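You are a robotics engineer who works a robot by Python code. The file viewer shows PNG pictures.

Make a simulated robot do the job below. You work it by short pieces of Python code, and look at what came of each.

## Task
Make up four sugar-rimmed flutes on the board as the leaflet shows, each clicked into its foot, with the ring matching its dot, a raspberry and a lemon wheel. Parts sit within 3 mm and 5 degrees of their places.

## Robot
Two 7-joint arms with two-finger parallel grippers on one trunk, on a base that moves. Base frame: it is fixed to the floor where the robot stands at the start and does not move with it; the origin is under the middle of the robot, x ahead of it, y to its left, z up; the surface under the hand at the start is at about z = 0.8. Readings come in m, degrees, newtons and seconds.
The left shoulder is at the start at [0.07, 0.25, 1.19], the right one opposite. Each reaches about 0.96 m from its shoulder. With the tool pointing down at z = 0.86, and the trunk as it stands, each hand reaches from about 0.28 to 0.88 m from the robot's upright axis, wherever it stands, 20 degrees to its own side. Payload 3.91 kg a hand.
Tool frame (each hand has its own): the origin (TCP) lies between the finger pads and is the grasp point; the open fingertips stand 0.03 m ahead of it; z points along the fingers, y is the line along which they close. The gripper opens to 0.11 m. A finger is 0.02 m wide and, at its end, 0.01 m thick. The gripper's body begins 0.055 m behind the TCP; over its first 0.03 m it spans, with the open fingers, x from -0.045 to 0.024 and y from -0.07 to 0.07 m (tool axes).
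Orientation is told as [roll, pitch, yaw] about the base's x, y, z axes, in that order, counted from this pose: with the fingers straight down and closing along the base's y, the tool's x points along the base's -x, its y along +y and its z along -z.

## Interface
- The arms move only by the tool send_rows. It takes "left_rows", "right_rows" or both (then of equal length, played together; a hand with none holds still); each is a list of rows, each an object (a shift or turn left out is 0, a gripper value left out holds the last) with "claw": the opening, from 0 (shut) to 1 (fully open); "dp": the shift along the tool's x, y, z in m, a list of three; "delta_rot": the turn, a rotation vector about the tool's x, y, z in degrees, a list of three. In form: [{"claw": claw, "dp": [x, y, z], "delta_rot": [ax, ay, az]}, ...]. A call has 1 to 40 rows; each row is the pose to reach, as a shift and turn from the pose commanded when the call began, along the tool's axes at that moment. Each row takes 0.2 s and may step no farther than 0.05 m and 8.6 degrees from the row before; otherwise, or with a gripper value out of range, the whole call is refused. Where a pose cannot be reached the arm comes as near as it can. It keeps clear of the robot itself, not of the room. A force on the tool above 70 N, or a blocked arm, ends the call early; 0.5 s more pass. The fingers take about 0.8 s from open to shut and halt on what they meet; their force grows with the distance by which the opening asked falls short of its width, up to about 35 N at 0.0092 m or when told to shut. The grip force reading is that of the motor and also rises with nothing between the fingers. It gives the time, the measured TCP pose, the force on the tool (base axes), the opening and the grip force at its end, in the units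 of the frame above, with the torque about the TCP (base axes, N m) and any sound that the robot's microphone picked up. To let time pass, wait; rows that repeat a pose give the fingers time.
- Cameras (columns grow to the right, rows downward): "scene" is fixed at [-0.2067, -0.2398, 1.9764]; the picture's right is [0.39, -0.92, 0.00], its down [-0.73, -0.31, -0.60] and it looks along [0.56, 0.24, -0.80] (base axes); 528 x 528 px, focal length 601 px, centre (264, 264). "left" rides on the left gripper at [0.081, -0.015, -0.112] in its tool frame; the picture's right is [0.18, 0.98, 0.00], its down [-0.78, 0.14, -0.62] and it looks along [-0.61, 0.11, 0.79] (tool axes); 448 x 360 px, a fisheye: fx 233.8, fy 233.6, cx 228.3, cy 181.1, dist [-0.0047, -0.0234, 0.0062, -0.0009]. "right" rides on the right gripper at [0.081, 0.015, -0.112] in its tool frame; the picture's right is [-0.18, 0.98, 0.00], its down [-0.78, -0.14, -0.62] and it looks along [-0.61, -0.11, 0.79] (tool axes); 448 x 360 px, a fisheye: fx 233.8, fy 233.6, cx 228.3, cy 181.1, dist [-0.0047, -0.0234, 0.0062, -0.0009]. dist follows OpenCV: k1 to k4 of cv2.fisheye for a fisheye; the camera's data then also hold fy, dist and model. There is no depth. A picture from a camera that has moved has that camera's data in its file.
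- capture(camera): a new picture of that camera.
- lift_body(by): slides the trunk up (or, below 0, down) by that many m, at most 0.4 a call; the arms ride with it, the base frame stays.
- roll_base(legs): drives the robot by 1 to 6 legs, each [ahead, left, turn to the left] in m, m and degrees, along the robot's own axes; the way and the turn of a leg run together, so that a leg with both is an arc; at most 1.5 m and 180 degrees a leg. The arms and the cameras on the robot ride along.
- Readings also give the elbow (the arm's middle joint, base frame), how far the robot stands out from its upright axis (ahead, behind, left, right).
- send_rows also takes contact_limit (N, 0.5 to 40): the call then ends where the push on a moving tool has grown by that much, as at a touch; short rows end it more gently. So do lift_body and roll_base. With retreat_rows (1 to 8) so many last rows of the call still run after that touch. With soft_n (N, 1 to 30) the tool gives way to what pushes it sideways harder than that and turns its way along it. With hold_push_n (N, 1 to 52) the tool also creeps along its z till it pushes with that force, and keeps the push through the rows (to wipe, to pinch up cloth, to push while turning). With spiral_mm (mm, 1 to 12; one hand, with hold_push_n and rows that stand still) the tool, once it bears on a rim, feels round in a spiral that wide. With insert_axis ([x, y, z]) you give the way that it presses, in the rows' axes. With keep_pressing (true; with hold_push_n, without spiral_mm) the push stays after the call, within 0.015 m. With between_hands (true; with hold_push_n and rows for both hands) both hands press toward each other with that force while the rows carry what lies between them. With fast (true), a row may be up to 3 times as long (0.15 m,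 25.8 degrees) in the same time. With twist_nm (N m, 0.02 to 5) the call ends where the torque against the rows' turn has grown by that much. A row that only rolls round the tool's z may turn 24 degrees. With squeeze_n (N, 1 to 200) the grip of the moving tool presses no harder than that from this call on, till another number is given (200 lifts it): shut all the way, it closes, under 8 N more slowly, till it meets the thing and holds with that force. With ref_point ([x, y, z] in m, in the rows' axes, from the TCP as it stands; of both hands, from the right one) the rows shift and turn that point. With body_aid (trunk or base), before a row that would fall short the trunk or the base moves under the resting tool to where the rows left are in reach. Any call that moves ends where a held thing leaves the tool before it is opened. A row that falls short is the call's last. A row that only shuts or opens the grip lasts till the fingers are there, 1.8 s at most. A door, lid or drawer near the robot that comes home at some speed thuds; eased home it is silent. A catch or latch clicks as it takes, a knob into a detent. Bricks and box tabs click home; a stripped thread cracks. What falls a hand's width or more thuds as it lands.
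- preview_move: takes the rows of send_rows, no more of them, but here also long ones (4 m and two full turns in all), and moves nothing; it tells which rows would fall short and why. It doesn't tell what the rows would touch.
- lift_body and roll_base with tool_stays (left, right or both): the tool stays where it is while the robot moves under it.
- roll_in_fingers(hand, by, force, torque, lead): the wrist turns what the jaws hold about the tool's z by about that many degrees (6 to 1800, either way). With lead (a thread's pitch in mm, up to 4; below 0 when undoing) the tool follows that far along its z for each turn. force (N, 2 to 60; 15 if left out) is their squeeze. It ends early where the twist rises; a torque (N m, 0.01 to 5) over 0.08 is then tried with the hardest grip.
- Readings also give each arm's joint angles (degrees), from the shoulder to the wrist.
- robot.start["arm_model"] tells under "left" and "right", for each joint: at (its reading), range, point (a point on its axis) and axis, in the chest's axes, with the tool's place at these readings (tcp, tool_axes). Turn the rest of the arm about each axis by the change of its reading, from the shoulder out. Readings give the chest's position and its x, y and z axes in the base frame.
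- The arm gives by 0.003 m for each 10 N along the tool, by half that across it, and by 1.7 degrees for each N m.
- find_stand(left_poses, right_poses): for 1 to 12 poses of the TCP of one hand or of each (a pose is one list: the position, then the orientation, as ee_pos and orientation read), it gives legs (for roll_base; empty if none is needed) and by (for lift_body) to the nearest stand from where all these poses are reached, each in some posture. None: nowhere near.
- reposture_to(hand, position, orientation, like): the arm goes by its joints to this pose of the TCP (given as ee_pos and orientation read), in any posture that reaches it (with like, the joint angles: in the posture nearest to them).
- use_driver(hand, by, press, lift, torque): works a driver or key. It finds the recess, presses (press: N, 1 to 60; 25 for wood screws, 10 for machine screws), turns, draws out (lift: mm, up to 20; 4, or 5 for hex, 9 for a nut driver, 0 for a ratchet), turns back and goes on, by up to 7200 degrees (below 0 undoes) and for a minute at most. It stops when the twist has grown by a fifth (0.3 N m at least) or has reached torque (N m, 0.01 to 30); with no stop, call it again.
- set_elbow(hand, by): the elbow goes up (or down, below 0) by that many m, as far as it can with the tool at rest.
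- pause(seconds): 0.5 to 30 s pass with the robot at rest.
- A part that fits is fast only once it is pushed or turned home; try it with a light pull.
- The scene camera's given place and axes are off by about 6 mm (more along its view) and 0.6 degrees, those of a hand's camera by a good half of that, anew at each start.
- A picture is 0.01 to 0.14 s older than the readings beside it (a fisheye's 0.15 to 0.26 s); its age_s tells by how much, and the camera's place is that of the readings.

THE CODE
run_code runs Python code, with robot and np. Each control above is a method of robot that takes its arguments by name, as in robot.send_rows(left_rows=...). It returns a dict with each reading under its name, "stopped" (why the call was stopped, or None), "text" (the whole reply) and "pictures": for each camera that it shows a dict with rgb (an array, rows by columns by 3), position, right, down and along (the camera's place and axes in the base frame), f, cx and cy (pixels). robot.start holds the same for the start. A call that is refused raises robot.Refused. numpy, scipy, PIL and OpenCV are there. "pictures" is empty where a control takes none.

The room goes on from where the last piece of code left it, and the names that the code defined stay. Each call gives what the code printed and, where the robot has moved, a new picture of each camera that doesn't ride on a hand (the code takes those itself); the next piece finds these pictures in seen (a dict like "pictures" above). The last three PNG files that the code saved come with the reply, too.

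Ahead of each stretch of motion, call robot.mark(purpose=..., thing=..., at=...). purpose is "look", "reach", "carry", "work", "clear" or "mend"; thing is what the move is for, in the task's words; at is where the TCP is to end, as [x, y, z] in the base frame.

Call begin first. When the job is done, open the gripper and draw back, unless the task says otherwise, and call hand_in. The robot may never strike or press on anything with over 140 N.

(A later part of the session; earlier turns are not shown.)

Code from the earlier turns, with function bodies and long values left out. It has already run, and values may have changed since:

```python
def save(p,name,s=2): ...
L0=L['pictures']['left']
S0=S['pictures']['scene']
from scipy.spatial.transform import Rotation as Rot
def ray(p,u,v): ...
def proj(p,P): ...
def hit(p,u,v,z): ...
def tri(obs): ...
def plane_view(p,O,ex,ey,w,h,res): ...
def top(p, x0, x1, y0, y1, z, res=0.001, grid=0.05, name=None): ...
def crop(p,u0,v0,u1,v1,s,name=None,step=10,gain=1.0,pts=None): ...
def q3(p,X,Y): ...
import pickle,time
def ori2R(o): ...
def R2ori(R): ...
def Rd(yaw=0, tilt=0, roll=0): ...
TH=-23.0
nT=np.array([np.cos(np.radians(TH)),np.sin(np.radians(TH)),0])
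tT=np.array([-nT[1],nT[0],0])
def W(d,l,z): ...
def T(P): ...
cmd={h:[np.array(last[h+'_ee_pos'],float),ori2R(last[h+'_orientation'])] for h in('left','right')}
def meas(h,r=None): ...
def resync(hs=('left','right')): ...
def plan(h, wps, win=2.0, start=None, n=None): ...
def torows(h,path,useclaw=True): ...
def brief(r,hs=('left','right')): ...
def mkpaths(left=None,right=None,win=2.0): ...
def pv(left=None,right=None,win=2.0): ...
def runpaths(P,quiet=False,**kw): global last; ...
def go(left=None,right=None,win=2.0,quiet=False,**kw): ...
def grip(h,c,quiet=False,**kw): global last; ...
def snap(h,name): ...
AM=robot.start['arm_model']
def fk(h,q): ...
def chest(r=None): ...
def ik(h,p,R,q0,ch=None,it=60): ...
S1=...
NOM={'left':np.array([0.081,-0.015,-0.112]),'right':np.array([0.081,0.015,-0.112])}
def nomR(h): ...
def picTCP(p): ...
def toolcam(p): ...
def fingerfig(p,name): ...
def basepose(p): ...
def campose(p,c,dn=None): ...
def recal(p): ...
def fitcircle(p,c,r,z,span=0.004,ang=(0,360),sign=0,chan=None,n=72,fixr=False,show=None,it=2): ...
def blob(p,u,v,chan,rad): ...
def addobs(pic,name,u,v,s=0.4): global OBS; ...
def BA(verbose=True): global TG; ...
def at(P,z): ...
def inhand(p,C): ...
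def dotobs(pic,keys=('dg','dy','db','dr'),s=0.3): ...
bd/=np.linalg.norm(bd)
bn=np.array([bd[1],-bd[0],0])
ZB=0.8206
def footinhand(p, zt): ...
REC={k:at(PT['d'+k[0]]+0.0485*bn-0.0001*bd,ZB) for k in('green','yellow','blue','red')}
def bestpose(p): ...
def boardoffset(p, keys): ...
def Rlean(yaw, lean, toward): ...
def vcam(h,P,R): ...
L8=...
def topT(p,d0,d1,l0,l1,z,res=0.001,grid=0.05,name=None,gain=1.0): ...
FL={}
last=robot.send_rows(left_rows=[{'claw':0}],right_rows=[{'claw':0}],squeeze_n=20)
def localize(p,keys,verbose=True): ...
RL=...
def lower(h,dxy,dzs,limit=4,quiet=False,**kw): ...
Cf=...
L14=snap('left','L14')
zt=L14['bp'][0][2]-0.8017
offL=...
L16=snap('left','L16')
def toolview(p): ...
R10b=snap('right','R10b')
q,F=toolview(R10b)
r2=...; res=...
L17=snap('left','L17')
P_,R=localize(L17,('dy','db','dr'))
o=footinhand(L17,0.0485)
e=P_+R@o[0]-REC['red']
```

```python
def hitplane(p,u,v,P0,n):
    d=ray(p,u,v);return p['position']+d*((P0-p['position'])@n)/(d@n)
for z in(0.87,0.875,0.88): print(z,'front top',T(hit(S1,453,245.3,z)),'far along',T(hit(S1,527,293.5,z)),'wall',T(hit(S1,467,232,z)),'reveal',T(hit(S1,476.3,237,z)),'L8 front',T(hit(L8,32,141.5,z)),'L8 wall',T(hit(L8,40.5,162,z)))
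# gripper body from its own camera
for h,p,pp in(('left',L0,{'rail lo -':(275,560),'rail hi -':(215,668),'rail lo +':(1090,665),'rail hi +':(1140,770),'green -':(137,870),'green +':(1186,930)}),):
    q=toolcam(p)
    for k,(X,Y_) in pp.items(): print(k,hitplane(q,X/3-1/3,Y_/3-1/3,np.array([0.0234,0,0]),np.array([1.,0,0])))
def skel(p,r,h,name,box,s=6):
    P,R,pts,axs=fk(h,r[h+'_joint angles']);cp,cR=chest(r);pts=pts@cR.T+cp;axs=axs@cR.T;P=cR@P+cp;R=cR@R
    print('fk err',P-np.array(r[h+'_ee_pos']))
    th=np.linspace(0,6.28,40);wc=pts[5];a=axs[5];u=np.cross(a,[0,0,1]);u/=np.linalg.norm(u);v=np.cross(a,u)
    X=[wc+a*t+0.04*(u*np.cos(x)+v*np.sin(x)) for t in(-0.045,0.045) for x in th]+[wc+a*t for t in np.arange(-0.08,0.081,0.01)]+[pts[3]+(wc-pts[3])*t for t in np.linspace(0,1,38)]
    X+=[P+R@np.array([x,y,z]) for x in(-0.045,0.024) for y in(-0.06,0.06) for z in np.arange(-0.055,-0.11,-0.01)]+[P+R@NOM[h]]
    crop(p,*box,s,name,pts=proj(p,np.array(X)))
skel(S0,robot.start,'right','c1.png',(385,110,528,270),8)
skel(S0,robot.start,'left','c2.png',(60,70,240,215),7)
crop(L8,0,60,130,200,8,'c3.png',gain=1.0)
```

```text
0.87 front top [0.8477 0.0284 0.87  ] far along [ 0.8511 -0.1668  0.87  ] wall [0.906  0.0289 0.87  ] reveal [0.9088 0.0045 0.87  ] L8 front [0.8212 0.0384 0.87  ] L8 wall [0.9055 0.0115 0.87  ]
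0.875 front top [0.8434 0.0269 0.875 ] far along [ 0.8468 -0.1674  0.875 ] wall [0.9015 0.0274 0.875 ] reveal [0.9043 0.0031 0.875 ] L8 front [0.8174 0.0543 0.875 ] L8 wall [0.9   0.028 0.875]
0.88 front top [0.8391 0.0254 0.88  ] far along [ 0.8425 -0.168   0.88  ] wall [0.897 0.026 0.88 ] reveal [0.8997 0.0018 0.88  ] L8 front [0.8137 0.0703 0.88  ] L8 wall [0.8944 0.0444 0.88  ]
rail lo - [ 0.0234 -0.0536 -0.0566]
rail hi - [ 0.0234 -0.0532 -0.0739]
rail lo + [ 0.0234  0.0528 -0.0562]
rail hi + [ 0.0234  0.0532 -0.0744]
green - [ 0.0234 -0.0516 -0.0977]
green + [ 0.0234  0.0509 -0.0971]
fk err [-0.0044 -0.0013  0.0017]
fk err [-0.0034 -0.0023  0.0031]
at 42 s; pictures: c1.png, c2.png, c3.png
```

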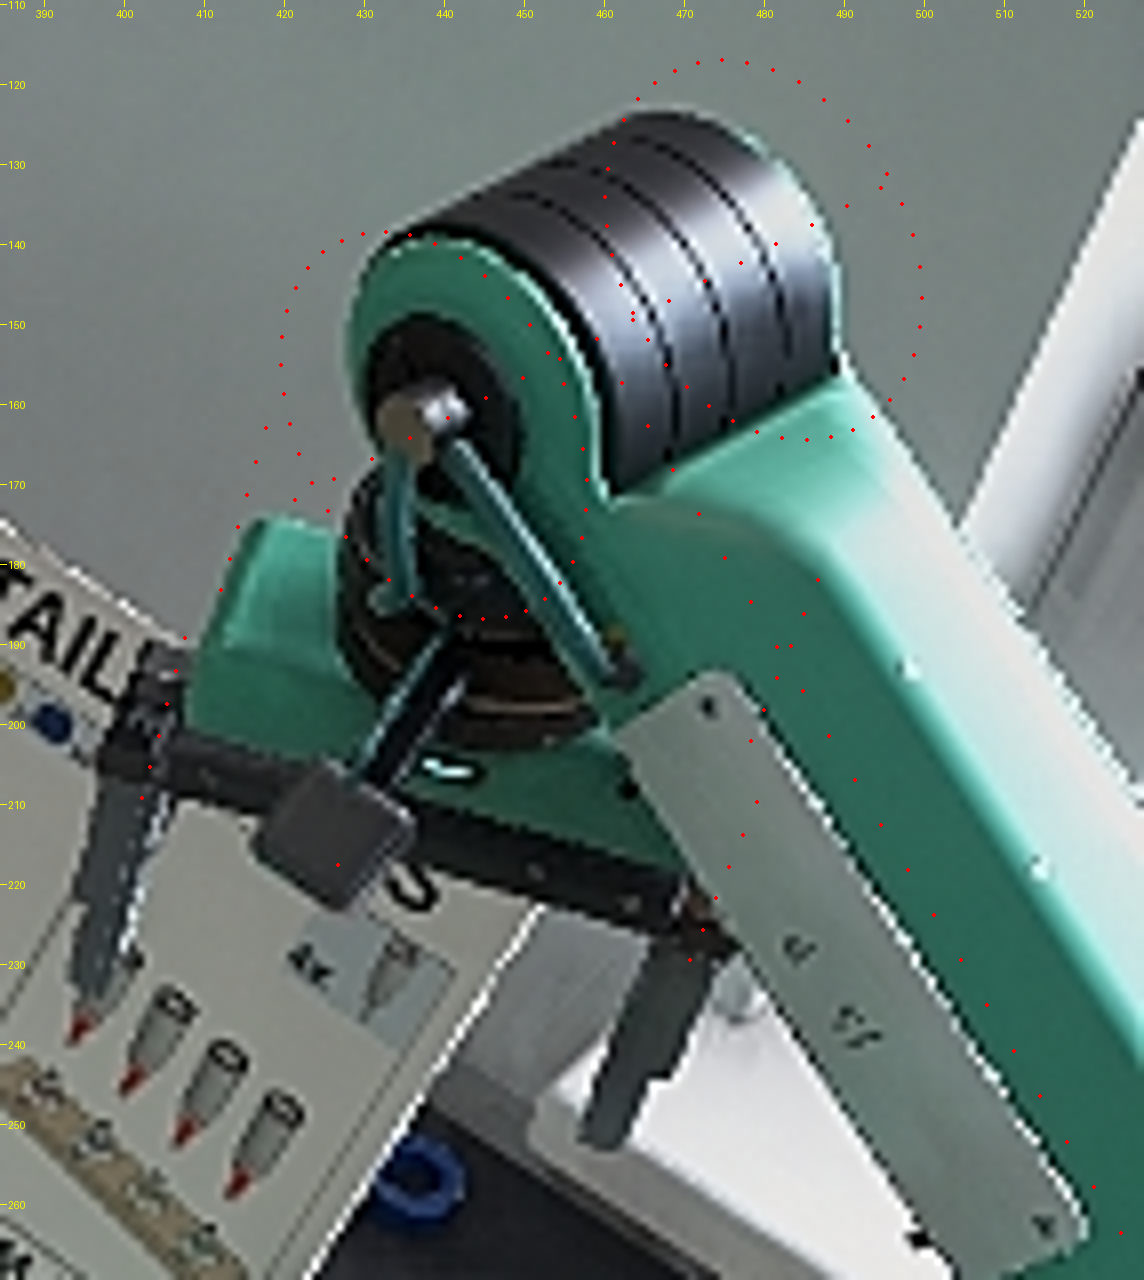

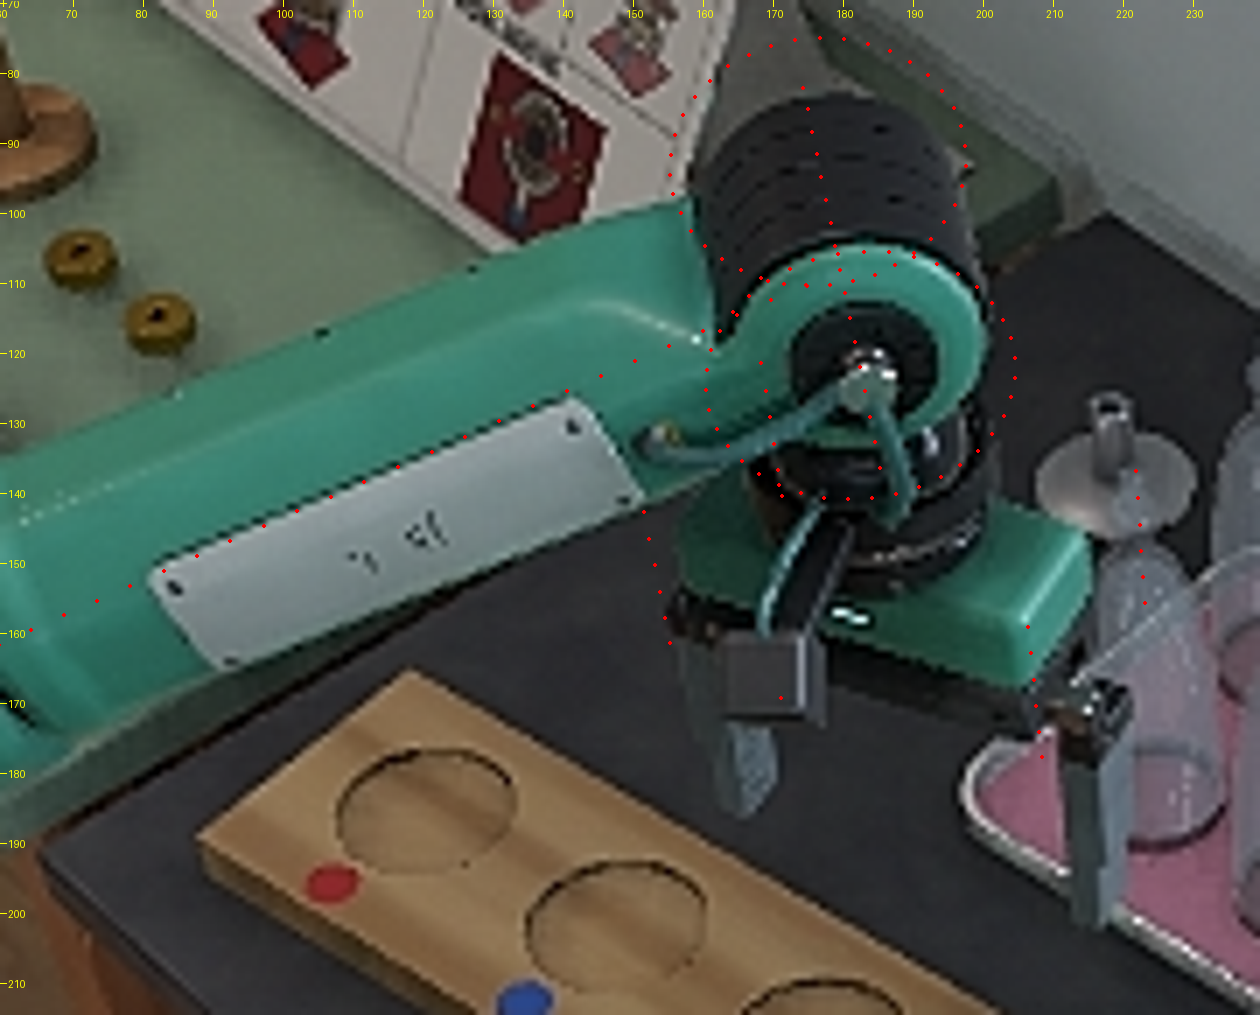

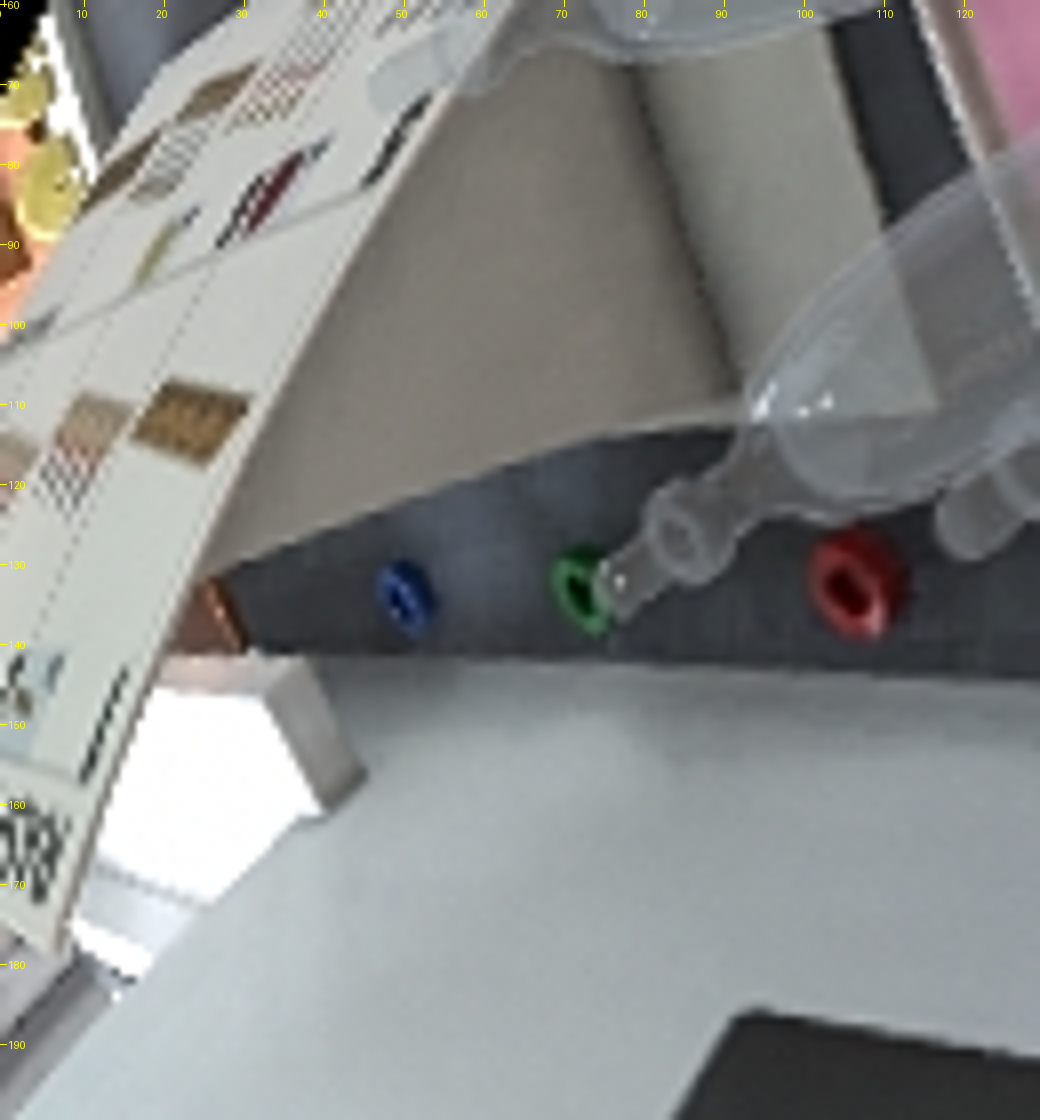

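```python
for uv in((74,114.5),(50,122),(25,131)): print('gusset',T(hitplane(L8,*uv,W(0,0.345,0),tT)))
print(T(hit(L8,91,108,0.803)),T(hit(L8,79,68,0.803)))
print(last['chest position'],last['chest axes'],last['robot x, y, heading'])
def mkchest(bd_,bl_,hd,lift):
    # hd: heading in the table frame
    return W(bd_,bl_,1.189+lift)+Rot.from_euler('z',TH+hd,degrees=True).apply([0.003,-0.001,0]),Rot.from_euler('z',TH+hd,degrees=True).as_matrix()
def swivel(h,pts):
    S,E,Wr=pts[1],pts[3],pts[5];a=(Wr-S)/np.linalg.norm(Wr-S);dn=np.array([0,0,-1.]);dn=dn-a*(a@dn);dn/=np.linalg.norm(dn);o=np.cross(a,dn)*(1 if h=='left' else -1)
    e=E-S;return np.degrees(np.arctan2(e@o,e@dn))
def iks(h,p,R,sw,q0,ch):
    cp,cR=ch;p=cR.T@(p-cp);R=cR.T@R;q=np.array(q0,float)
    for k in range(40):
        pp,RR,pts,axs=fk(h,q);s=swivel(h,pts);e=np.r_[p-pp,0.3*Rot.from_matrix(R@RR.T).as_rotvec(),0.2*np.radians((sw-s+180)%360-180)]
        if np.linalg.norm(e)<2e-4: break
        J=np.vstack([np.cross(axs,pp-pts).T,0.3*axs.T,np.zeros(7)])
        for i in range(4):
            pt2=pts.copy();pt2[i+1:]+=np.cross(axs[i],pts[i+1:]-pts[i])*1e-4;J[6,i]=0.2*np.radians(swivel(h,pt2)-s)/1e-4
        dq=np.linalg.solve(J.T@J+2e-5*np.eye(7),J.T@e);dq*=min(1,0.4/abs(dq).max());q+=np.degrees(dq)
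    rg=np.array(AM[h]['range']);mar=np.minimum(q-rg[:,0],rg[:,1]-q)
    return q,np.linalg.norm(e),mar,pts@cR.T+cp,axs@cR.T
def TT(X): X=np.asarray(X);return np.stack([X@nT,X@tT,X[...,2]],-1)
def leafdist(X):
    # distance of points (world) to the leaflet sheet
    Q=TT(X)-[0.589,0.006,0.8];u=np.array([0.151,0,0.267]);Ln=np.linalg.norm(u);u/=Ln
    s=np.clip(Q@u,0,Ln);l=np.clip(Q[...,1],0,0.424);return np.linalg.norm(Q-s[...,None]*u-l[...,None]*np.array([0,1,0]),axis=-1)
def armclear(pts):
    t=np.linspace(0,1,20)[:,None];fa=pts[3]+(pts[5]-pts[3])*t;ua=pts[1]+(pts[3]-pts[1])*t
    return min(leafdist(fa).min()-0.045,leafdist(ua).min()-0.06)
for h in('left','right'):
    q=last[h+'_joint angles'];print(h,'swivel now',swivel(h,fk(h,q)[2]),'start',swivel(h,fk(h,AM[h]['at'])[2]))
RG={'red':W(0.8345,0.372,0.8115),'green':W(0.8375,0.2187,0.8115),'blue':W(0.838,0.056,0.8115)}
for h,yawT in(('left',90),('right',-90)):
  for bd_,bl_,hd,lift in([(0.15,0.25,-40,0.3),(0.2,0.15,-20,0.3),(0.2,0.3,-45,0.25)] if h=='left' else [(0.15,0.2,40,0.3),(0.2,0.35,20,0.3),(0.2,0.25,45,0.25)]):
    ch=mkchest(bd_,bl_,hd,lift);print(h,bd_,bl_,hd,lift)
    for sw in(90,110,130,150):
        q=np.array(AM[h]['at']);q[6]+=90;out=[]
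        for k in('green','red','blue'):
            q,e_,mar,pts,axs=iks(h,at(RG[k],0.832)-0.006*nT,Rd(TH+yawT),sw,q,ch);out.append('%s e%.3f mar%.0f(j%d) clr%.3f'%(k,e_,mar.min(),mar.argmin()+1,armclear(pts)))
            if k=='green': qg=q.copy()
        print('  ',sw,out,np.round(qg))
```

```text
gusset [0.759 0.345 0.852]
gusset [0.7403 0.345  0.912 ]
gusset [0.7223 0.345  0.9698]
[0.7702 0.344  0.803 ] [0.6714 0.3509 0.803 ]
[0.2122, 0.4544, 1.191] [[0.9222, -0.3866, -0.003], [0.3866, 0.9222, -0.0006], [0.003, -0.0006, 1.0]] [0.2071, 0.4553, -22.7]
left swivel now 88.57186408486147 start 73.974038794273
right swivel now 82.4186619793957 start 69.54253966031571
left 0.15 0.25 -40 0.3
   90 ['green e0.000 mar48(j5) clr0.003', 'red e0.000 mar44(j5) clr-0.011', 'blue e0.000 mar34(j4) clr0.002'] [  37.   42.  -72.   60. -116.   54.  -29.]
   110 ['green e0.000 mar48(j3) clr0.019', 'red e0.000 mar56(j5) clr0.008', 'blue e0.000 mar34(j4) clr0.010'] [  50.   43.  -99.   60. -102.   45.  -25.]
   130 ['green e0.000 mar23(j3) clr0.027', 'red e0.000 mar37(j3) clr0.021', 'blue e0.000 mar18(j3) clr0.014'] [  61.   39. -124.   60.  -85.   34.  -24.]
   150 ['green e0.000 mar1(j3) clr0.031', 'red e0.000 mar8(j3) clr0.029', 'blue e0.000 mar-2(j3) clr0.016'] [  70.   32. -146.   60.  -63.   24.  -30.]
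left 0.2 0.15 -20 0.3
   90 ['green e0.000 mar48(j5) clr-0.002', 'red e0.000 mar45(j5) clr-0.016', 'blue e0.000 mar32(j2) clr0.001'] [  45.   31.  -87.   60. -116.   54.  -34.]
   110 ['green e0.000 mar37(j3) clr0.014', 'red e0.000 mar50(j3) clr0.002', 'blue e0.000 mar29(j3) clr0.011'] [  56.   30. -110.   60. -101.   45.  -30.]
   130 ['green e0.000 mar15(j3) clr0.025', 'red e0.000 mar24(j3) clr0.016', 'blue e0.000 mar10(j3) clr0.016'] [  66.   25. -132.   60.  -85.   34.  -29.]
   150 ['green e0.000 mar-5(j3) clr0.029', 'red e0.000 mar1(j3) clr0.025', 'blue e0.000 mar-9(j3) clr0.018'] [  72.   17. -152.   60.  -63.   24.  -34.]
left 0.2 0.3 -45 0.25
   90 ['green e0.000 mar43(j5) clr0.021', 'red e0.000 mar38(j5) clr0.006', 'blue e0.000 mar53(j2) clr0.024'] [  34.   50.  -71.   79. -121.   60.  -13.]
   110 ['green e0.000 mar45(j3) clr0.037', 'red e0.000 mar46(j5) clr0.023', 'blue e0.000 mar36(j3) clr0.034'] [  53.   50. -102.   79. -110.   48.   -6.]
   130 ['green e0.000 mar17(j3) clr0.043', 'red e0.000 mar32(j3) clr0.036', 'blue e0.000 mar14(j3) clr0.036'] [  70.   45. -130.   79.  -99.   35.   -1.]
   150 ['green e0.000 mar-5(j3) clr0.044', 'red e0.000 mar-1(j3) clr0.041', 'blue e0.000 mar-5(j3) clr0.035'] [  80.   35. -152.   79.  -84.   22.   -0.]
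right 0.15 0.2 40 0.3
   90 ['green e0.000 mar47(j5) clr0.003', 'red e0.000 mar40(j4) clr0.002', 'blue e0.000 mar44(j5) clr-0.009'] [  35.   43.  -71.   62. -117.   54.  -30.]
   110 ['green e0.000 mar49(j3) clr0.019', 'red e0.000 mar39(j3) clr0.012', 'blue e0.000 mar56(j5) clr0.008'] [  49.   44.  -98.   62. -103.   45.  -25.]
   130 ['green e0.000 mar23(j3) clr0.028', 'red e0.000 mar18(j3) clr0.017', 'blue e0.000 mar40(j3) clr0.023'] [  61.   40. -124.   62.  -87.   34.  -24.]
   150 ['green e0.000 mar1(j3) clr0.032', 'red e0.000 mar-2(j3) clr0.018', 'blue e0.000 mar10(j3) clr0.031'] [  70.   34. -146.   62.  -65.   24.  -29.]
right 0.2 0.35 20 0.3
   90 ['green e0.000 mar46(j5) clr-0.007', 'red e0.000 mar43(j2) clr0.000', 'blue e0.000 mar46(j5) clr-0.018'] [  41.   38.  -81.   63. -118.   55.  -38.]
   110 ['green e0.000 mar41(j3) clr0.011', 'red e0.000 mar32(j3) clr0.013', 'blue e0.000 mar59(j3) clr-0.001'] [  54.   37. -106.   63. -104.   44.  -33.]
   130 ['green e0.000 mar18(j3) clr0.023', 'red e0.000 mar12(j3) clr0.021', 'blue e0.000 mar30(j3) clr0.014'] [  64.   32. -129.   63.  -89.   34.  -31.]
   150 ['green e0.000 mar-3(j3) clr0.029', 'red e0.000 mar-7(j3) clr0.023', 'blue e0.000 mar5(j3) clr0.024'] [  72.   25. -150.   63.  -68.   23.  -36.]
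right 0.2 0.25 45 0.25
   90 ['green e0.000 mar39(j5) clr0.006', 'red e0.000 mar45(j5) clr0.022', 'blue e0.000 mar38(j5) clr-0.013'] [  12.   57.  -47.   86. -125.   60.  -22.]
   110 ['green e0.000 mar48(j5) clr0.030', 'red e0.000 mar41(j3) clr0.036', 'blue e0.000 mar47(j5) clr0.008'] [  35.   63.  -83.   86. -116.   48.  -13.]
   130 ['green e0.000 mar25(j3) clr0.041', 'red e0.000 mar16(j3) clr0.040', 'blue e0.000 mar54(j5) clr0.027'] [  62.   60. -122.   86. -108.   35.   -5.]
   150 ['green e0.000 mar-3(j3) clr0.045', 'red e0.000 mar-6(j3) clr0.040', 'blue e0.000 mar12(j3) clr0.039'] [  78.   50. -150.   86. -101.   21.    3.]
at 42 s; pictures: none, as the robot has not moved
```

```python
S3=snap('scene','S3')
bx,by,bh=last['robot x, y, heading'];Rb=Rot.from_euler('z',bh,degrees=True).as_matrix();B0=np.array([bx,by,0])
th=np.linspace(0,6.28,60)
crop(S3,0,230,260,528,4,'c1.png',gain=1.3,pts=proj(S3,np.vstack([B0+np.c_[0.29*np.cos(th),0.29*np.sin(th),np.full(60,z)] for z in(0.2,)]+[B0+np.c_[np.zeros(30),np.zeros(30),np.linspace(0.2,1.2,30)]])))
for z in(0.2,0.25,0.3): print(z,[Rb.T@(hit(S3,u,v,z)-B0) for u,v in((100,477),(62,513),(197,420),(95,354))])
print([Rb.T@(hitplane(S3,u,v,B0+Rb@np.array([0,-0.07,0]),Rb[:,1])-B0) for u,v in((97,477),(60,508),(8,357),(0,445))])
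```

```text
0.2 [array([-0.0567, -0.0631,  0.2   ]), array([-0.1916, -0.0713,  0.2   ]), array([ 0.259 , -0.1287,  0.2   ]), array([0.1673, 0.2834, 0.2   ])]
0.25 [array([-0.0583, -0.0838,  0.25  ]), array([-0.1894, -0.0918,  0.25  ]), array([ 0.2486, -0.1476,  0.25  ]), array([0.1594, 0.253 , 0.25  ])]
0.3 [array([-0.0599, -0.1046,  0.3   ]), array([-0.1871, -0.1122,  0.3   ]), array([ 0.2381, -0.1665,  0.3   ]), array([0.1515, 0.2225, 0.3   ])]
[array([-0.0638, -0.07  ,  0.2311]), array([-0.1867, -0.07  ,  0.234 ]), array([-0.0738, -0.07  ,  0.9601]), array([-0.1861, -0.07  ,  0.7138])]
at 42 s; pictures: c1.png
```

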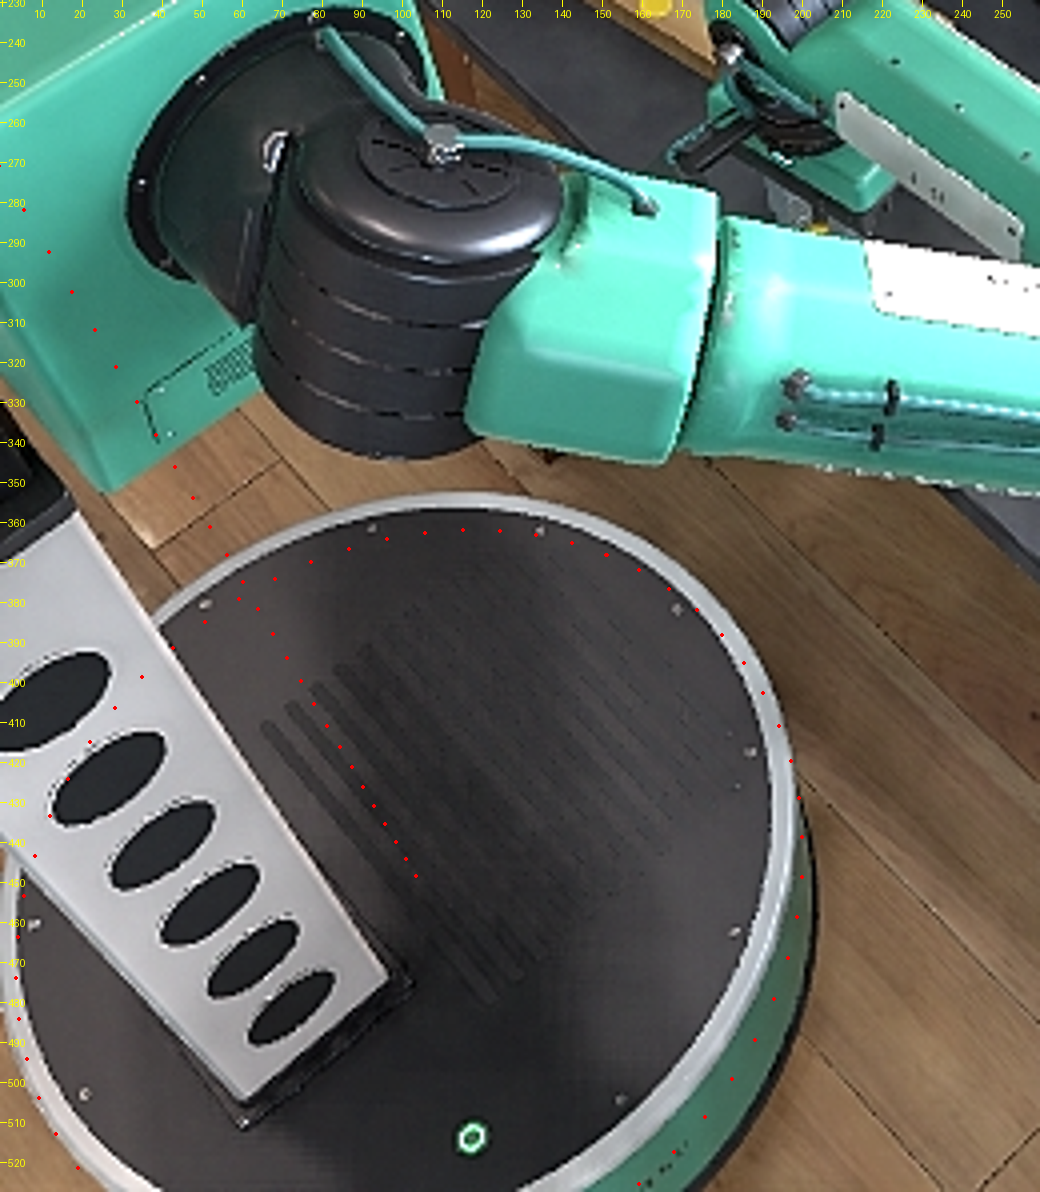

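```python
h='left'
for bd_,bl_,hd,lift in[(0.28,0.22,-15,0.28),(0.28,0.30,-25,0.28),(0.28,0.25,-25,0.2),(0.28,0.30,-35,0.25),(0.30,0.35,-35,0.25),(0.28,0.35,-20,0.3)]:
    ch=mkchest(bd_,bl_,hd,lift);print(h,bd_,bl_,hd,lift,'shoulder',T(ch[0]+ch[1]@np.array([0.065,0.25,0])))
    for sw in(70,90,110):
        q=np.array([40,45,-75,70,-115,55,-20.]);out=[]
        for k in('green','red','blue'):
            q,e_,mar,pts,axs=iks(h,at(RG[k],0.832)-0.005*nT,Rd(TH+90),sw,q,ch);out.append('%s e%.3f mar%.0f(j%d) clr%.3f'%(k,e_,mar.min(),mar.argmin()+1,armclear(pts)))
            if k=='green': qg=q.copy()
        print('  ',sw,out,np.round(qg))
    for sw in(70,100):
        out=[]
        for k in('green','red','blue'):
            q,e_,mar,pts,axs=iks(h,at(REC[k],0.86),Rd(TH+60),sw,[0,70,-50,120,-130,60,-30],ch);out.append('%s e%.3f %s'%(k,e_,np.round(q)))
        print('    place',sw,out)
```

```text
left 0.28 0.22 -15 0.28 shoulder [0.4101 0.4429 1.469 ]
   70 ['green e0.000 mar33(j5) clr-0.009', 'red e0.000 mar29(j5) clr-0.014', 'blue e0.000 mar23(j2) clr0.001'] [  39.   23.  -78.   70. -131.   66.  -25.]
   90 ['green e0.000 mar45(j5) clr0.018', 'red e0.000 mar39(j5) clr0.005', 'blue e0.000 mar22(j2) clr0.016'] [  51.   24. -100.   70. -119.   57.  -17.]
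   110 ['green e0.000 mar27(j3) clr0.033', 'red e0.000 mar36(j3) clr0.022', 'blue e0.000 mar19(j2) clr0.025'] [  62.   20. -120.   70. -107.   46.  -11.]
    place 70 ['green e0.000 [ -50.   21.   -5.  119. -170.   67.  -90.]', 'red e0.000 [ -46.    5.   50.   97. -141.   71. -157.]', 'blue e0.000 [ -48.   -1.   41.  108. -150.   71. -147.]']
    place 100 ['green e0.000 [ -43.   45.  -26.  119. -169.   62.  -61.]', 'red e0.000 [ -61.   21.   33.   97. -131.   55. -139.]', 'blue e0.000 [ -60.   18.   24.  108. -144.   57. -123.]']
left 0.28 0.3 -25 0.28 shoulder [0.4469 0.4969 1.469 ]
   70 ['green e0.000 mar32(j5) clr0.007', 'red e0.000 mar27(j5) clr0.005', 'blue e0.000 mar23(j2) clr0.008'] [  38.   25.  -76.   70. -132.   66.  -16.]
   90 ['green e0.000 mar45(j5) clr0.031', 'red e0.000 mar37(j5) clr0.020', 'blue e0.000 mar23(j2) clr0.021'] [  51.   25.  -98.   70. -119.   57.   -9.]
   110 ['green e0.000 mar28(j3) clr0.042', 'red e0.000 mar37(j3) clr0.035', 'blue e0.000 mar20(j2) clr0.027'] [  62.   22. -119.   70. -107.   46.   -3.]
    place 70 ['green e0.000 [ -24.   52.  -57.  120. -176.   65.  -26.]', 'red e0.000 [ -46.  -13.   59.  104. -146.   71. -161.]', 'blue e0.000 [ -46.  -21.   50.  113. -156.   70. -153.]']
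    place 100 ['green e0.000 [  18.   55. -108.  120. -176.   63.    3.]', 'red e0.000 [ -62.    2.   38.  104. -138.   56. -140.]', 'blue e0.000 [ -61.   -2.   29.  113. -152.   58. -127.]']
left 0.28 0.25 -25 0.2 shoulder [0.4469 0.4469 1.389 ]
   70 ['green e0.000 mar33(j5) clr-0.012', 'red e0.000 mar29(j5) clr0.004', 'blue e0.000 mar38(j2) clr0.008'] [  37.   36.  -70.   89. -131.   76.  -15.]
   90 ['green e0.000 mar43(j5) clr0.031', 'red e0.000 mar38(j5) clr0.017', 'blue e0.000 mar38(j2) clr0.035'] [  53.   38.  -94.   89. -121.   64.   -6.]
   110 ['green e0.000 mar28(j3) clr0.046', 'red e0.000 mar39(j3) clr0.032', 'blue e0.000 mar26(j3) clr0.043'] [  69.   34. -119.   89. -111.   51.    2.]
    place 70 ['green e0.000 [ -60.   -9.   13.  133. -173.   74. -111.]', 'red e0.000 [ -51.   -8.   65.  109. -138.   80. -160.]', 'blue e0.000 [ -51.  -17.   56.  121. -147.   80. -153.]']
    place 100 ['green e0.000 [ -62.   18.   -1.  133. -172.   70.  -82.]', 'red e0.000 [ -70.    5.   46.  109. -128.   61. -142.]', 'blue e0.000 [ -69.    1.   37.  121. -141.   63. -130.]']
left 0.28 0.3 -35 0.25 shoulder [0.4785 0.465  1.439 ]
   70 ['green e0.000 mar30(j5) clr0.011', 'red e0.000 mar25(j5) clr0.007', 'blue e0.000 mar37(j5) clr0.022'] [  30.   37.  -64.   84. -134.   71.  -12.]
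   90 ['green e0.000 mar40(j5) clr0.041', 'red e0.000 mar33(j5) clr0.024', 'blue e0.000 mar41(j2) clr0.039'] [  46.   40.  -90.   84. -124.   60.   -2.]
   110 ['green e0.000 mar32(j3) clr0.050', 'red e0.000 mar39(j5) clr0.039', 'blue e0.000 mar28(j3) clr0.045'] [  62.   37. -115.   84. -114.   48.    6.]
    place 70 ['green e0.000 [ -23.  -54.   66.  125. -177.   68. -163.]', 'red e0.000 [ -45.  -21.   73.  104. -142.   75. -167.]', 'blue e0.000 [ -42.  -31.   67.  115. -151.   74. -162.]']
    place 100 ['green e0.000 [ -51.  -37.   30.  125. -176.   66. -133.]', 'red e0.000 [ -65.   -9.   48.  104. -132.   58. -148.]', 'blue e0.000 [ -63.  -16.   41.  115. -146.   60. -138.]']
left 0.3 0.35 -35 0.25 shoulder [0.4985 0.515  1.439 ]
   70 ['green e0.000 mar31(j5) clr0.026', 'red e0.000 mar24(j5) clr0.021', 'blue e0.000 mar33(j2) clr0.026'] [  35.   32.  -72.   81. -133.   70.   -6.]
   90 ['green e0.000 mar42(j5) clr0.048', 'red e0.000 mar33(j5) clr0.035', 'blue e0.000 mar33(j2) clr0.040'] [  50.   34.  -95.   81. -122.   60.    3.]
   110 ['green e0.000 mar28(j3) clr0.053', 'red e0.000 mar39(j5) clr0.047', 'blue e0.000 mar27(j3) clr0.044'] [  64.   30. -119.   81. -112.   48.   10.]
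    place 70 ['green e0.000 [  56.    6.  191.  125. -174.   69. -278.]', 'red e0.000 [ -41.  -29.   76.  109. -146.   74. -170.]', 'blue e0.000 [ -35.  -40.   74.  119. -156.   73. -169.]']
    place 100 ['green e0.000 [  58.  -20. -185.  125. -174.   66.  112.]', 'red e0.000 [ -64.  -18.   48.  109. -138.   59. -149.]', 'blue e0.000 [ -60.  -27.   42.  119. -152.   61. -143.]']
left 0.28 0.35 -20 0.3 shoulder [0.4291 0.5607 1.489 ]
   70 ['green e0.000 mar33(j2) clr0.006', 'red e0.000 mar30(j5) clr0.008', 'blue e0.539 mar-79(j5) clr-0.023'] [  44.   10.  -84.   53. -127.   62.  -20.]
   90 ['green e0.000 mar33(j2) clr0.023', 'red e0.000 mar41(j5) clr0.022', 'blue e0.249 mar-58(j5) clr0.053'] [  52.   10. -103.   53. -112.   54.  -15.]
   110 ['green e0.000 mar24(j3) clr0.033', 'red e0.000 mar30(j3) clr0.034', 'blue e0.329 mar6(j4) clr-0.012'] [  60.    6. -123.   53.  -97.   45.  -12.]
    place 70 ['green e0.000 [  31.   43. -119.  115. -169.   65.    6.]', 'red e0.000 [ -46.  -13.   48.  107. -153.   68. -155.]', 'blue e0.000 [ -48.  -18.   35.  113. -164.   66. -143.]']
    place 100 ['green e0.000 [  52.   26. -149.  115. -167.   59.   35.]', 'red e0.000 [ -60.    6.   28.  107. -148.   56. -130.]', 'blue e0.000 [ -58.    4.   16.  113. -162.   58. -115.]']
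at 42 s; pictures: none, as the robot has not moved
```

```python
QL=[[79.8,47.9,-65.8,104.9,-92.6,107.6,-124.9],[70.5,10.8,-90.6,100.9,-151.4,70.6,-109.9],[69.1,22.2,-87.6,103.9,-110.0,89.2,-121.8],[70.2,49.6,-80.5,129.0,-103.5,93.4,-102.0],[65.4,48.9,-84.1,127.9,-110.8,90.0,-101.7],[77.1,39.8,-68.0,76.2,-88.3,87.1,-162.8],[73.2,29.8,-81.1,62.9,-103.2,83.7,-144.6],[67.6,32.6,-85.6,119.9,-110.2,92.5,-91.1],[67.5,49.6,-81.1,97.6,-105.4,83.6,-129.6],[63.1,65.4,-82.5,130.7,-109.7,84.3,-111.8]]
QR=[[84.0,43.7,-60.9,101.5,-89.5,115.3,-123.2],[67.9,66.0,-83.8,141.7,-106.8,88.2,-81.7],[59.3,65.3,-89.3,141.4,-119.5,83.2,-79.4],[62.2,69.5,-89.4,135.7,-115.2,79.5,-88.6],[74.8,24.7,-85.9,116.4,-104.0,94.0,-99.3],[71.3,22.9,-89.3,112.4,-108.6,90.6,-100.7],[70.2,41.8,-89.4,135.9,-109.6,91.4,-96.0],[63.6,41.7,-94.9,132.9,-119.7,87.2,-96.9]]
def step_to(h,q,p,R,Wt=np.ones(7),n=3):
    q=np.array(q,float)
    for k in range(n):
        pp,RR,pts,axs=fk(h,q);e=np.r_[p-pp,Rot.from_matrix(R@RR.T).as_rotvec()];J=np.vstack([np.cross(axs,pp-pts).T,axs.T])
        q+=np.degrees(Wt*(J.T@np.linalg.solve((J*Wt)@J.T+1e-6*np.eye(6),e)))
    return q
for h,Q in(('left',QL),('right',QR)):
    for a,b in zip(Q[:-1],Q[1:]):
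        pa,Ra,_,_=fk(h,a);pb,Rb_,_,_=fk(h,b);q=np.array(a);rv=Rot.from_matrix(Rb_@Ra.T).as_rotvec()
        for t in np.linspace(0,1,13)[1:]: q=step_to(h,q,pa+(pb-pa)*t,Rot.from_rotvec(rv*t).as_matrix()@Ra)
        print(h,'swivel from %.1f model %.1f real %.1f'%(swivel(h,fk(h,a)[2]),swivel(h,fk(h,q)[2]),swivel(h,fk(h,b)[2])))
```

```text
left swivel from 74.0 model 73.3 real 78.5
left swivel from 78.5 model 79.9 real 78.8
left swivel from 78.8 model 81.8 real 81.8
left swivel from 81.8 model 82.5 real 82.4
left swivel from 82.4 model 74.9 real 73.2
left swivel from 73.2 model 81.1 real 82.3
left swivel from 82.3 model 78.0 real 78.5
left swivel from 78.5 model 86.5 real 85.2
left swivel from 85.2 model 88.6 real 88.6
right swivel from 69.6 model 81.8 real 87.7
right swivel from 87.7 model 90.0 real 89.8
right swivel from 89.8 model 92.6 real 93.1
right swivel from 93.1 model 80.2 real 80.1
right swivel from 80.1 model 80.0 real 80.1
right swivel from 80.1 model 82.6 real 82.4
right swivel from 82.4 model 82.6 real 82.4
at 42 s; pictures: none, as the robot has not moved
```

```python
def boxpts(x0,x1,y0,y1,z0,z1,s=0.012):
    g=np.stack(np.meshgrid(*[np.linspace(a,b,max(2,int(np.ceil((b-a)/s))+1)) for a,b in((x0,x1),(y0,y1),(z0,z1))],indexing='ij'),-1)
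    m=np.zeros(g.shape[:3],bool);m[[0,-1]]=1;m[:,[0,-1]]=1;m[:,:,[0,-1]]=1;return g[m]
BODY=np.vstack([boxpts(-0.026,0.024,-0.054,0.054,-0.105,-0.055),boxpts(-0.045,-0.026,-0.03,0.03,-0.10,-0.055)])
def model(h,P,R,pts,axs,op):
    o=op/2;parts={}
    fg=np.vstack([boxpts(-0.01,0.01,o,o+0.01,0,0.03),boxpts(-0.01,0.01,o,o+0.018,-0.055,0)]);fg=np.vstack([fg,fg*[1,-1,1]])
    parts['finger']=(P+fg@R.T,0);parts['body']=(P+BODY@R.T,0)
    parts['cam']=(P+np.array([NOM[h]+[0.007,0,-0.009],[0.06,0,-0.135]])@R.T,np.array([0.022,0.014]))
    parts['flange']=(P+np.array([[0,0,z] for z in(-0.125,-0.15,-0.17)])@R.T,0.038)
    wc=P+R@np.array([0,0,-0.19]);sh=wc-pts[5]
    parts['wrist']=(np.array([wc+axs[5]*t for t in(-0.018,0,0.018,-0.05,0.05)]),np.array([0.042,0.042,0.042,0.011,0.011]))
    t=np.linspace(0,1,24)[:,None];parts['fore']=(pts[3]+(wc-pts[3])*t,0.052-0.01*np.minimum(t[:,0]*2.5,1));parts['upper']=(pts[1]+(pts[3]-pts[1])*t,0.062)
    return parts
def segd(Q,a,b):
    a=np.array(a);b=np.array(b);u=b-a;s=np.clip((Q-a)@u/(u@u),0,1);return np.linalg.norm(Q-a-s[:,None]*u,axis=1)
def boxd(Q,lo,hi): return np.linalg.norm(np.maximum(np.maximum(np.array(lo)-Q,Q-np.array(hi)),0),axis=1)
FLU={k:T(v) for k,v in FL.items()};FLU['f1']=np.array([0.6418,0.5245,0.8]);UP={}
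def env(X):
    Q=TT(X);D={'leaf':leafdist(X),'wall':0.902-Q[:,0],'sill':boxd(Q,[0.843,-2,0.84],[1.2,0.029,0.877]),'table':boxd(Q,[0.31,-0.2,0.5],[0.866,0.897,0.8]),'gtable':boxd(Q,[0.28,0.92,0.5],[0.87,2,0.84]),
       'gleaf':boxd(Q,[0.6,0.95,0.8],[0.8,1.45,1.14])}
    D['gusset']=np.minimum(*[segd(Q,[0.776,l,0.8],[0.72,l,0.98]) for l in(0.345,0.09)])
    Qb=np.c_[(X-REC['green'])@bn,(X-REC['green'])@bd,X[:,2]];D['board']=boxd(Qb,[-0.065,-0.065,0.8],[0.05,0.365,0.821])
    for k,c in REC.items():
        c=T(c);D['stem_'+k]=segd(Q,[c[0],c[1],0.82],[c[0],c[1],0.852])-0.0085
        if k in UP: D['up_'+k]=np.minimum(np.maximum(segd(Q,[c[0],c[1],0.92],[c[0],c[1],1.2])-0.029,Q[:,2]-UP[k]),segd(Q,[c[0],c[1],0.82],[c[0],c[1],0.92])-0.012)
    for k,c in FLU.items(): D[k]=np.minimum(segd(Q,[c[0],c[1],0.8],[c[0],c[1],0.905])-0.029,segd(Q,[c[0],c[1],0.9],[c[0],c[1],0.962])-0.01)
    return D
def clearance(h,P,R,q,ch,op,ignore=()):
    _,_,pts,axs=fk(h,q);pts=pts@ch[1].T+ch[0];axs=axs@ch[1].T;out={}
    M=model(h,P,R,pts,axs,op);X=np.vstack([m[0] for m in M.values()]);D=env(X);i=0
    for nm,(x,r) in M.items():
        for k,d in D.items():
            if (nm,k) not in ignore and k not in ignore: out[(nm,k)]=(d[i:i+len(x)]-r).min()
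        i+=len(x)
    return out
def simpath(h,path,q0,ch=None,ignore=(),show=5,delta=None):
    ch=ch or chest();q=np.array(q0,float);rg=np.array(AM[h]['range']);best={};mm=(999,0,0)
    for i,(P,R,c) in enumerate(path):
        q=step_to(h,q,ch[1].T@(P-ch[0]),ch[1].T@R);mar=np.minimum(q-rg[:,0],rg[:,1]-q)
        if mar.min()<mm[0]: mm=(round(mar.min()),'j%d'%(mar.argmin()+1),i)
        for k,v in clearance(h,P,R,q,ch,max(c*0.11,0.01),ignore).items():
            if v<best.get(k,(9,0))[0]: best[k]=(v,i)
    if show: print(h,'rows',len(path),'margin',mm,'end q',np.round(q),'swivel %.0f'%swivel(h,fk(h,q)[2]),' clear:',['%s-%s %.3f@%d'%(*k,*v) for k,v in sorted(best.items(),key=lambda x:x[1][0])[:show]])
    return q,best,mm
h='right';res=[]
t0=time.time()
for bd_ in(0.2,0.26,0.31):
  for bl_ in(0.3,0.38,0.46):
    for hd in(20,35,50):
      for lift in(0.12,0.2,0.28):
        ch=mkchest(bd_,bl_,hd,lift);ok=True;cl=[];q=np.array([45,50,-95,80,-115,50,-10.])
        qq,e_,mar,pts,axs=iks(h,at(REC['red'],0.855),Rd(TH-30),90,[60,10,-90,70,-120,70,-30],ch)
        if e_>0.001 or mar.min()<8: continue
        qq,e_,mar2,pts,axs=iks(h,at(REC['green'],0.855),Rd(TH-30),90,qq,ch)
        if e_>0.001 or mar2.min()<8: continue
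        for k in('green','red','blue'):
            b=(-1,0)
            for sw in(105,120,135):
                q1,e_,mar,pts,axs=iks(h,at(RG[k],0.832)-0.005*nT,Rd(TH-90),sw,q,ch)
                if e_<0.001 and mar.min()>10:
                    c=armclear(pts)
                    if c>b[0]: b=(c,sw)
            cl.append(b)
        res.append((min(c[0] for c in cl),bd_,bl_,hd,lift,[(round(float(c[0]),3),c[1]) for c in cl]))
print(time.time()-t0)
for x in sorted(res,reverse=True)[:10]: print(x)
```

```text
5.026902914047241
(np.float64(0.028024098328040772), 0.26, 0.3, 50, 0.12, [(0.043, 120), (0.052, 120), (0.028, 135)])
(np.float64(0.02548316486005578), 0.2, 0.3, 50, 0.28, [(0.041, 135), (0.043, 135), (0.025, 135)])
(np.float64(0.02218680288950653), 0.26, 0.38, 50, 0.28, [(0.042, 135), (0.049, 135), (0.022, 135)])
(np.float64(0.02128750638971591), 0.2, 0.3, 50, 0.12, [(0.031, 120), (0.044, 120), (0.021, 135)])
(np.float64(0.017648786789217982), 0.2, 0.38, 35, 0.2, [(0.034, 135), (0.034, 120), (0.018, 135)])
(np.float64(0.017446672252810345), 0.2, 0.38, 50, 0.28, [(0.034, 135), (0.041, 135), (0.017, 135)])
(np.float64(0.017373631185364016), 0.26, 0.46, 35, 0.28, [(0.035, 135), (0.044, 135), (0.017, 135)])
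(np.float64(0.01498272585597727), 0.26, 0.46, 35, 0.2, [(0.034, 135), (0.04, 120), (0.015, 135)])
(np.float64(0.013569767845267172), 0.2, 0.38, 35, 0.12, [(0.02, 120), (0.035, 120), (0.014, 135)])
(np.float64(0.011916059466742276), 0.2, 0.46, 35, 0.28, [(0.026, 135), (0.035, 135), (0.012, 135)])
at 42 s; pictures: none, as the robot has not moved
```

```python
def ringtrip(k,yaw=-90,yawp=-55):
    g=T(RG[k]);d0=0.826;f=T(REC[k])
    dn=[dict(p=W(d0,g[1],1.02),R=Rd(TH+yaw)),dict(p=W(d0+0.004,g[1],0.832))]
    up=[dict(p=W(d0,g[1],0.95)),dict(p=W(d0-0.005,max(g[1]+0.03,0.40),1.05)),dict(p=W(0.78,0.52,1.05)),dict(p=W(0.55,f[1],1.02),R=Rd(TH+yawp)),dict(p=at(REC[k],0.92)),dict(p=at(REC[k],0.856))]
    back=[dict(p=at(REC[k],0.92)),dict(p=W(0.55,f[1],1.02)),dict(p=W(0.78,0.52,1.05),R=Rd(TH+yaw)),dict(p=W(d0-0.005,0.42,1.05))]
    return dn,up,back
def trial(bd_,bl_,hd,lift,sw,show=0):
    ch=mkchest(bd_,bl_,hd,lift);st=(W(0.821,0.42,1.05),Rd(TH-90))
    q,e_,mar,pts,axs=iks('right',*st,sw,[60,50,-100,90,-100,70,-10.],ch)
    if e_>0.001: return None
    worst=[];mm=[]
    for k in('red','green','blue'):
        dn,up,back=ringtrip(k);path=plan('right',dn+up+back,win=1.0,start=st)[::2];st=path[-1][:2]
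        q,best,m=simpath('right',[(a,b,0.45) for a,b,c in path],q,ch,ignore=[('finger','table'),('finger','board')]+[('finger','stem_'+k)],show=show)
        w=min([(v[0],kk) for kk,v in best.items() if kk[0] in('fore','upper','wrist')]);worst.append((round(float(w[0]),3),w[1][0][0]+w[1][1][0]));mm.append(m[:2])
    return worst,mm
t0=time.time()
for st in[(0.24,0.28,50,0.15),(0.24,0.28,60,0.2),(0.24,0.24,60,0.12),(0.24,0.30,50,0.22),(0.24,0.34,60,0.2)]:
    for sw in(105,120,135): print(st,sw,trial(*st,sw))
print(time.time()-t0)
```

```text
(0.24, 0.28, 50, 0.15) 105 ([(-0.034, 'uw'), (-0.03, 'uw'), (-0.033, 'ul')], [(10, 'j2'), (2, 'j3'), (-108, 'j3')])
(0.24, 0.28, 50, 0.15) 120 ([(-0.036, 'uw'), (-0.062, 'ul'), (-0.06, 'ul')], [(-4, 'j3'), (-104, 'j3'), (-101, 'j3')])
(0.24, 0.28, 50, 0.15) 135 ([(-0.031, 'uw'), (-0.062, 'ul'), (-0.061, 'ul')], [(-20, 'j3'), (-93, 'j3'), (-98, 'j3')])
(0.24, 0.28, 60, 0.2) 105 ([(-0.052, 'uw'), (-0.046, 'uw'), (-0.028, 'uw')], [(18, 'j3'), (-10, 'j3'), (-100, 'j3')])
(0.24, 0.28, 60, 0.2) 120 ([(-0.052, 'uw'), (-0.043, 'ul'), (-0.031, 'uw')], [(-21, 'j3'), (-112, 'j3'), (-148, 'j3')])
(0.24, 0.28, 60, 0.2) 135 ([(-0.052, 'uw'), (-0.055, 'ul'), (-0.039, 'ul')], [(-31, 'j3'), (-97, 'j3'), (-96, 'j3')])
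(0.24, 0.24, 60, 0.12) 105 ([(-0.048, 'uw'), (-0.036, 'uw'), (-0.058, 'ul')], [(2, 'j3'), (-104, 'j3'), (-124, 'j3')])
(0.24, 0.24, 60, 0.12) 120 ([(-0.049, 'uw'), (-0.045, 'fl'), (-0.037, 'uw')], [(-21, 'j3'), (-120, 'j3'), (-144, 'j3')])
(0.24, 0.24, 60, 0.12) 135 ([(-0.043, 'uw'), (-0.061, 'ul'), (-0.061, 'ul')], [(-33, 'j3'), (-93, 'j3'), (-98, 'j3')])
(0.24, 0.3, 50, 0.22) 105 ([(-0.036, 'uw'), (-0.036, 'uw'), (-0.037, 'uw')], [(11, 'j2'), (13, 'j3'), (-31, 'j3')])
(0.24, 0.3, 50, 0.22) 120 ([(-0.035, 'uw'), (-0.028, 'uw'), (-0.022, 'ul')], [(1, 'j3'), (-35, 'j3'), (-101, 'j3')])
(0.24, 0.3, 50, 0.22) 135 ([(-0.035, 'uw'), (-0.036, 'uw'), (-0.035, 'uw')], [(-16, 'j3'), (-47, 'j3'), (-27, 'j3')])
(0.24, 0.34, 60, 0.2) 105 ([(-0.051, 'uw'), (-0.052, 'uw'), (-0.05, 'uw')], [(19, 'j4'), (2, 'j4'), (-3, 'j3')])
(0.24, 0.34, 60, 0.2) 120 ([(-0.049, 'uw'), (0.002, 'uw'), (-0.037, 'uw')], [(-54, 'j3'), (-79, 'j3'), (-100, 'j3')])
(0.24, 0.34, 60, 0.2) 135 ([(-0.05, 'uw'), (-0.049, 'ul'), (-0.029, 'ul')], [(-51, 'j3'), (-98, 'j3'), (-168, 'j3')])
7.752483367919922
at 42 s; pictures: none, as the robot has not moved
```

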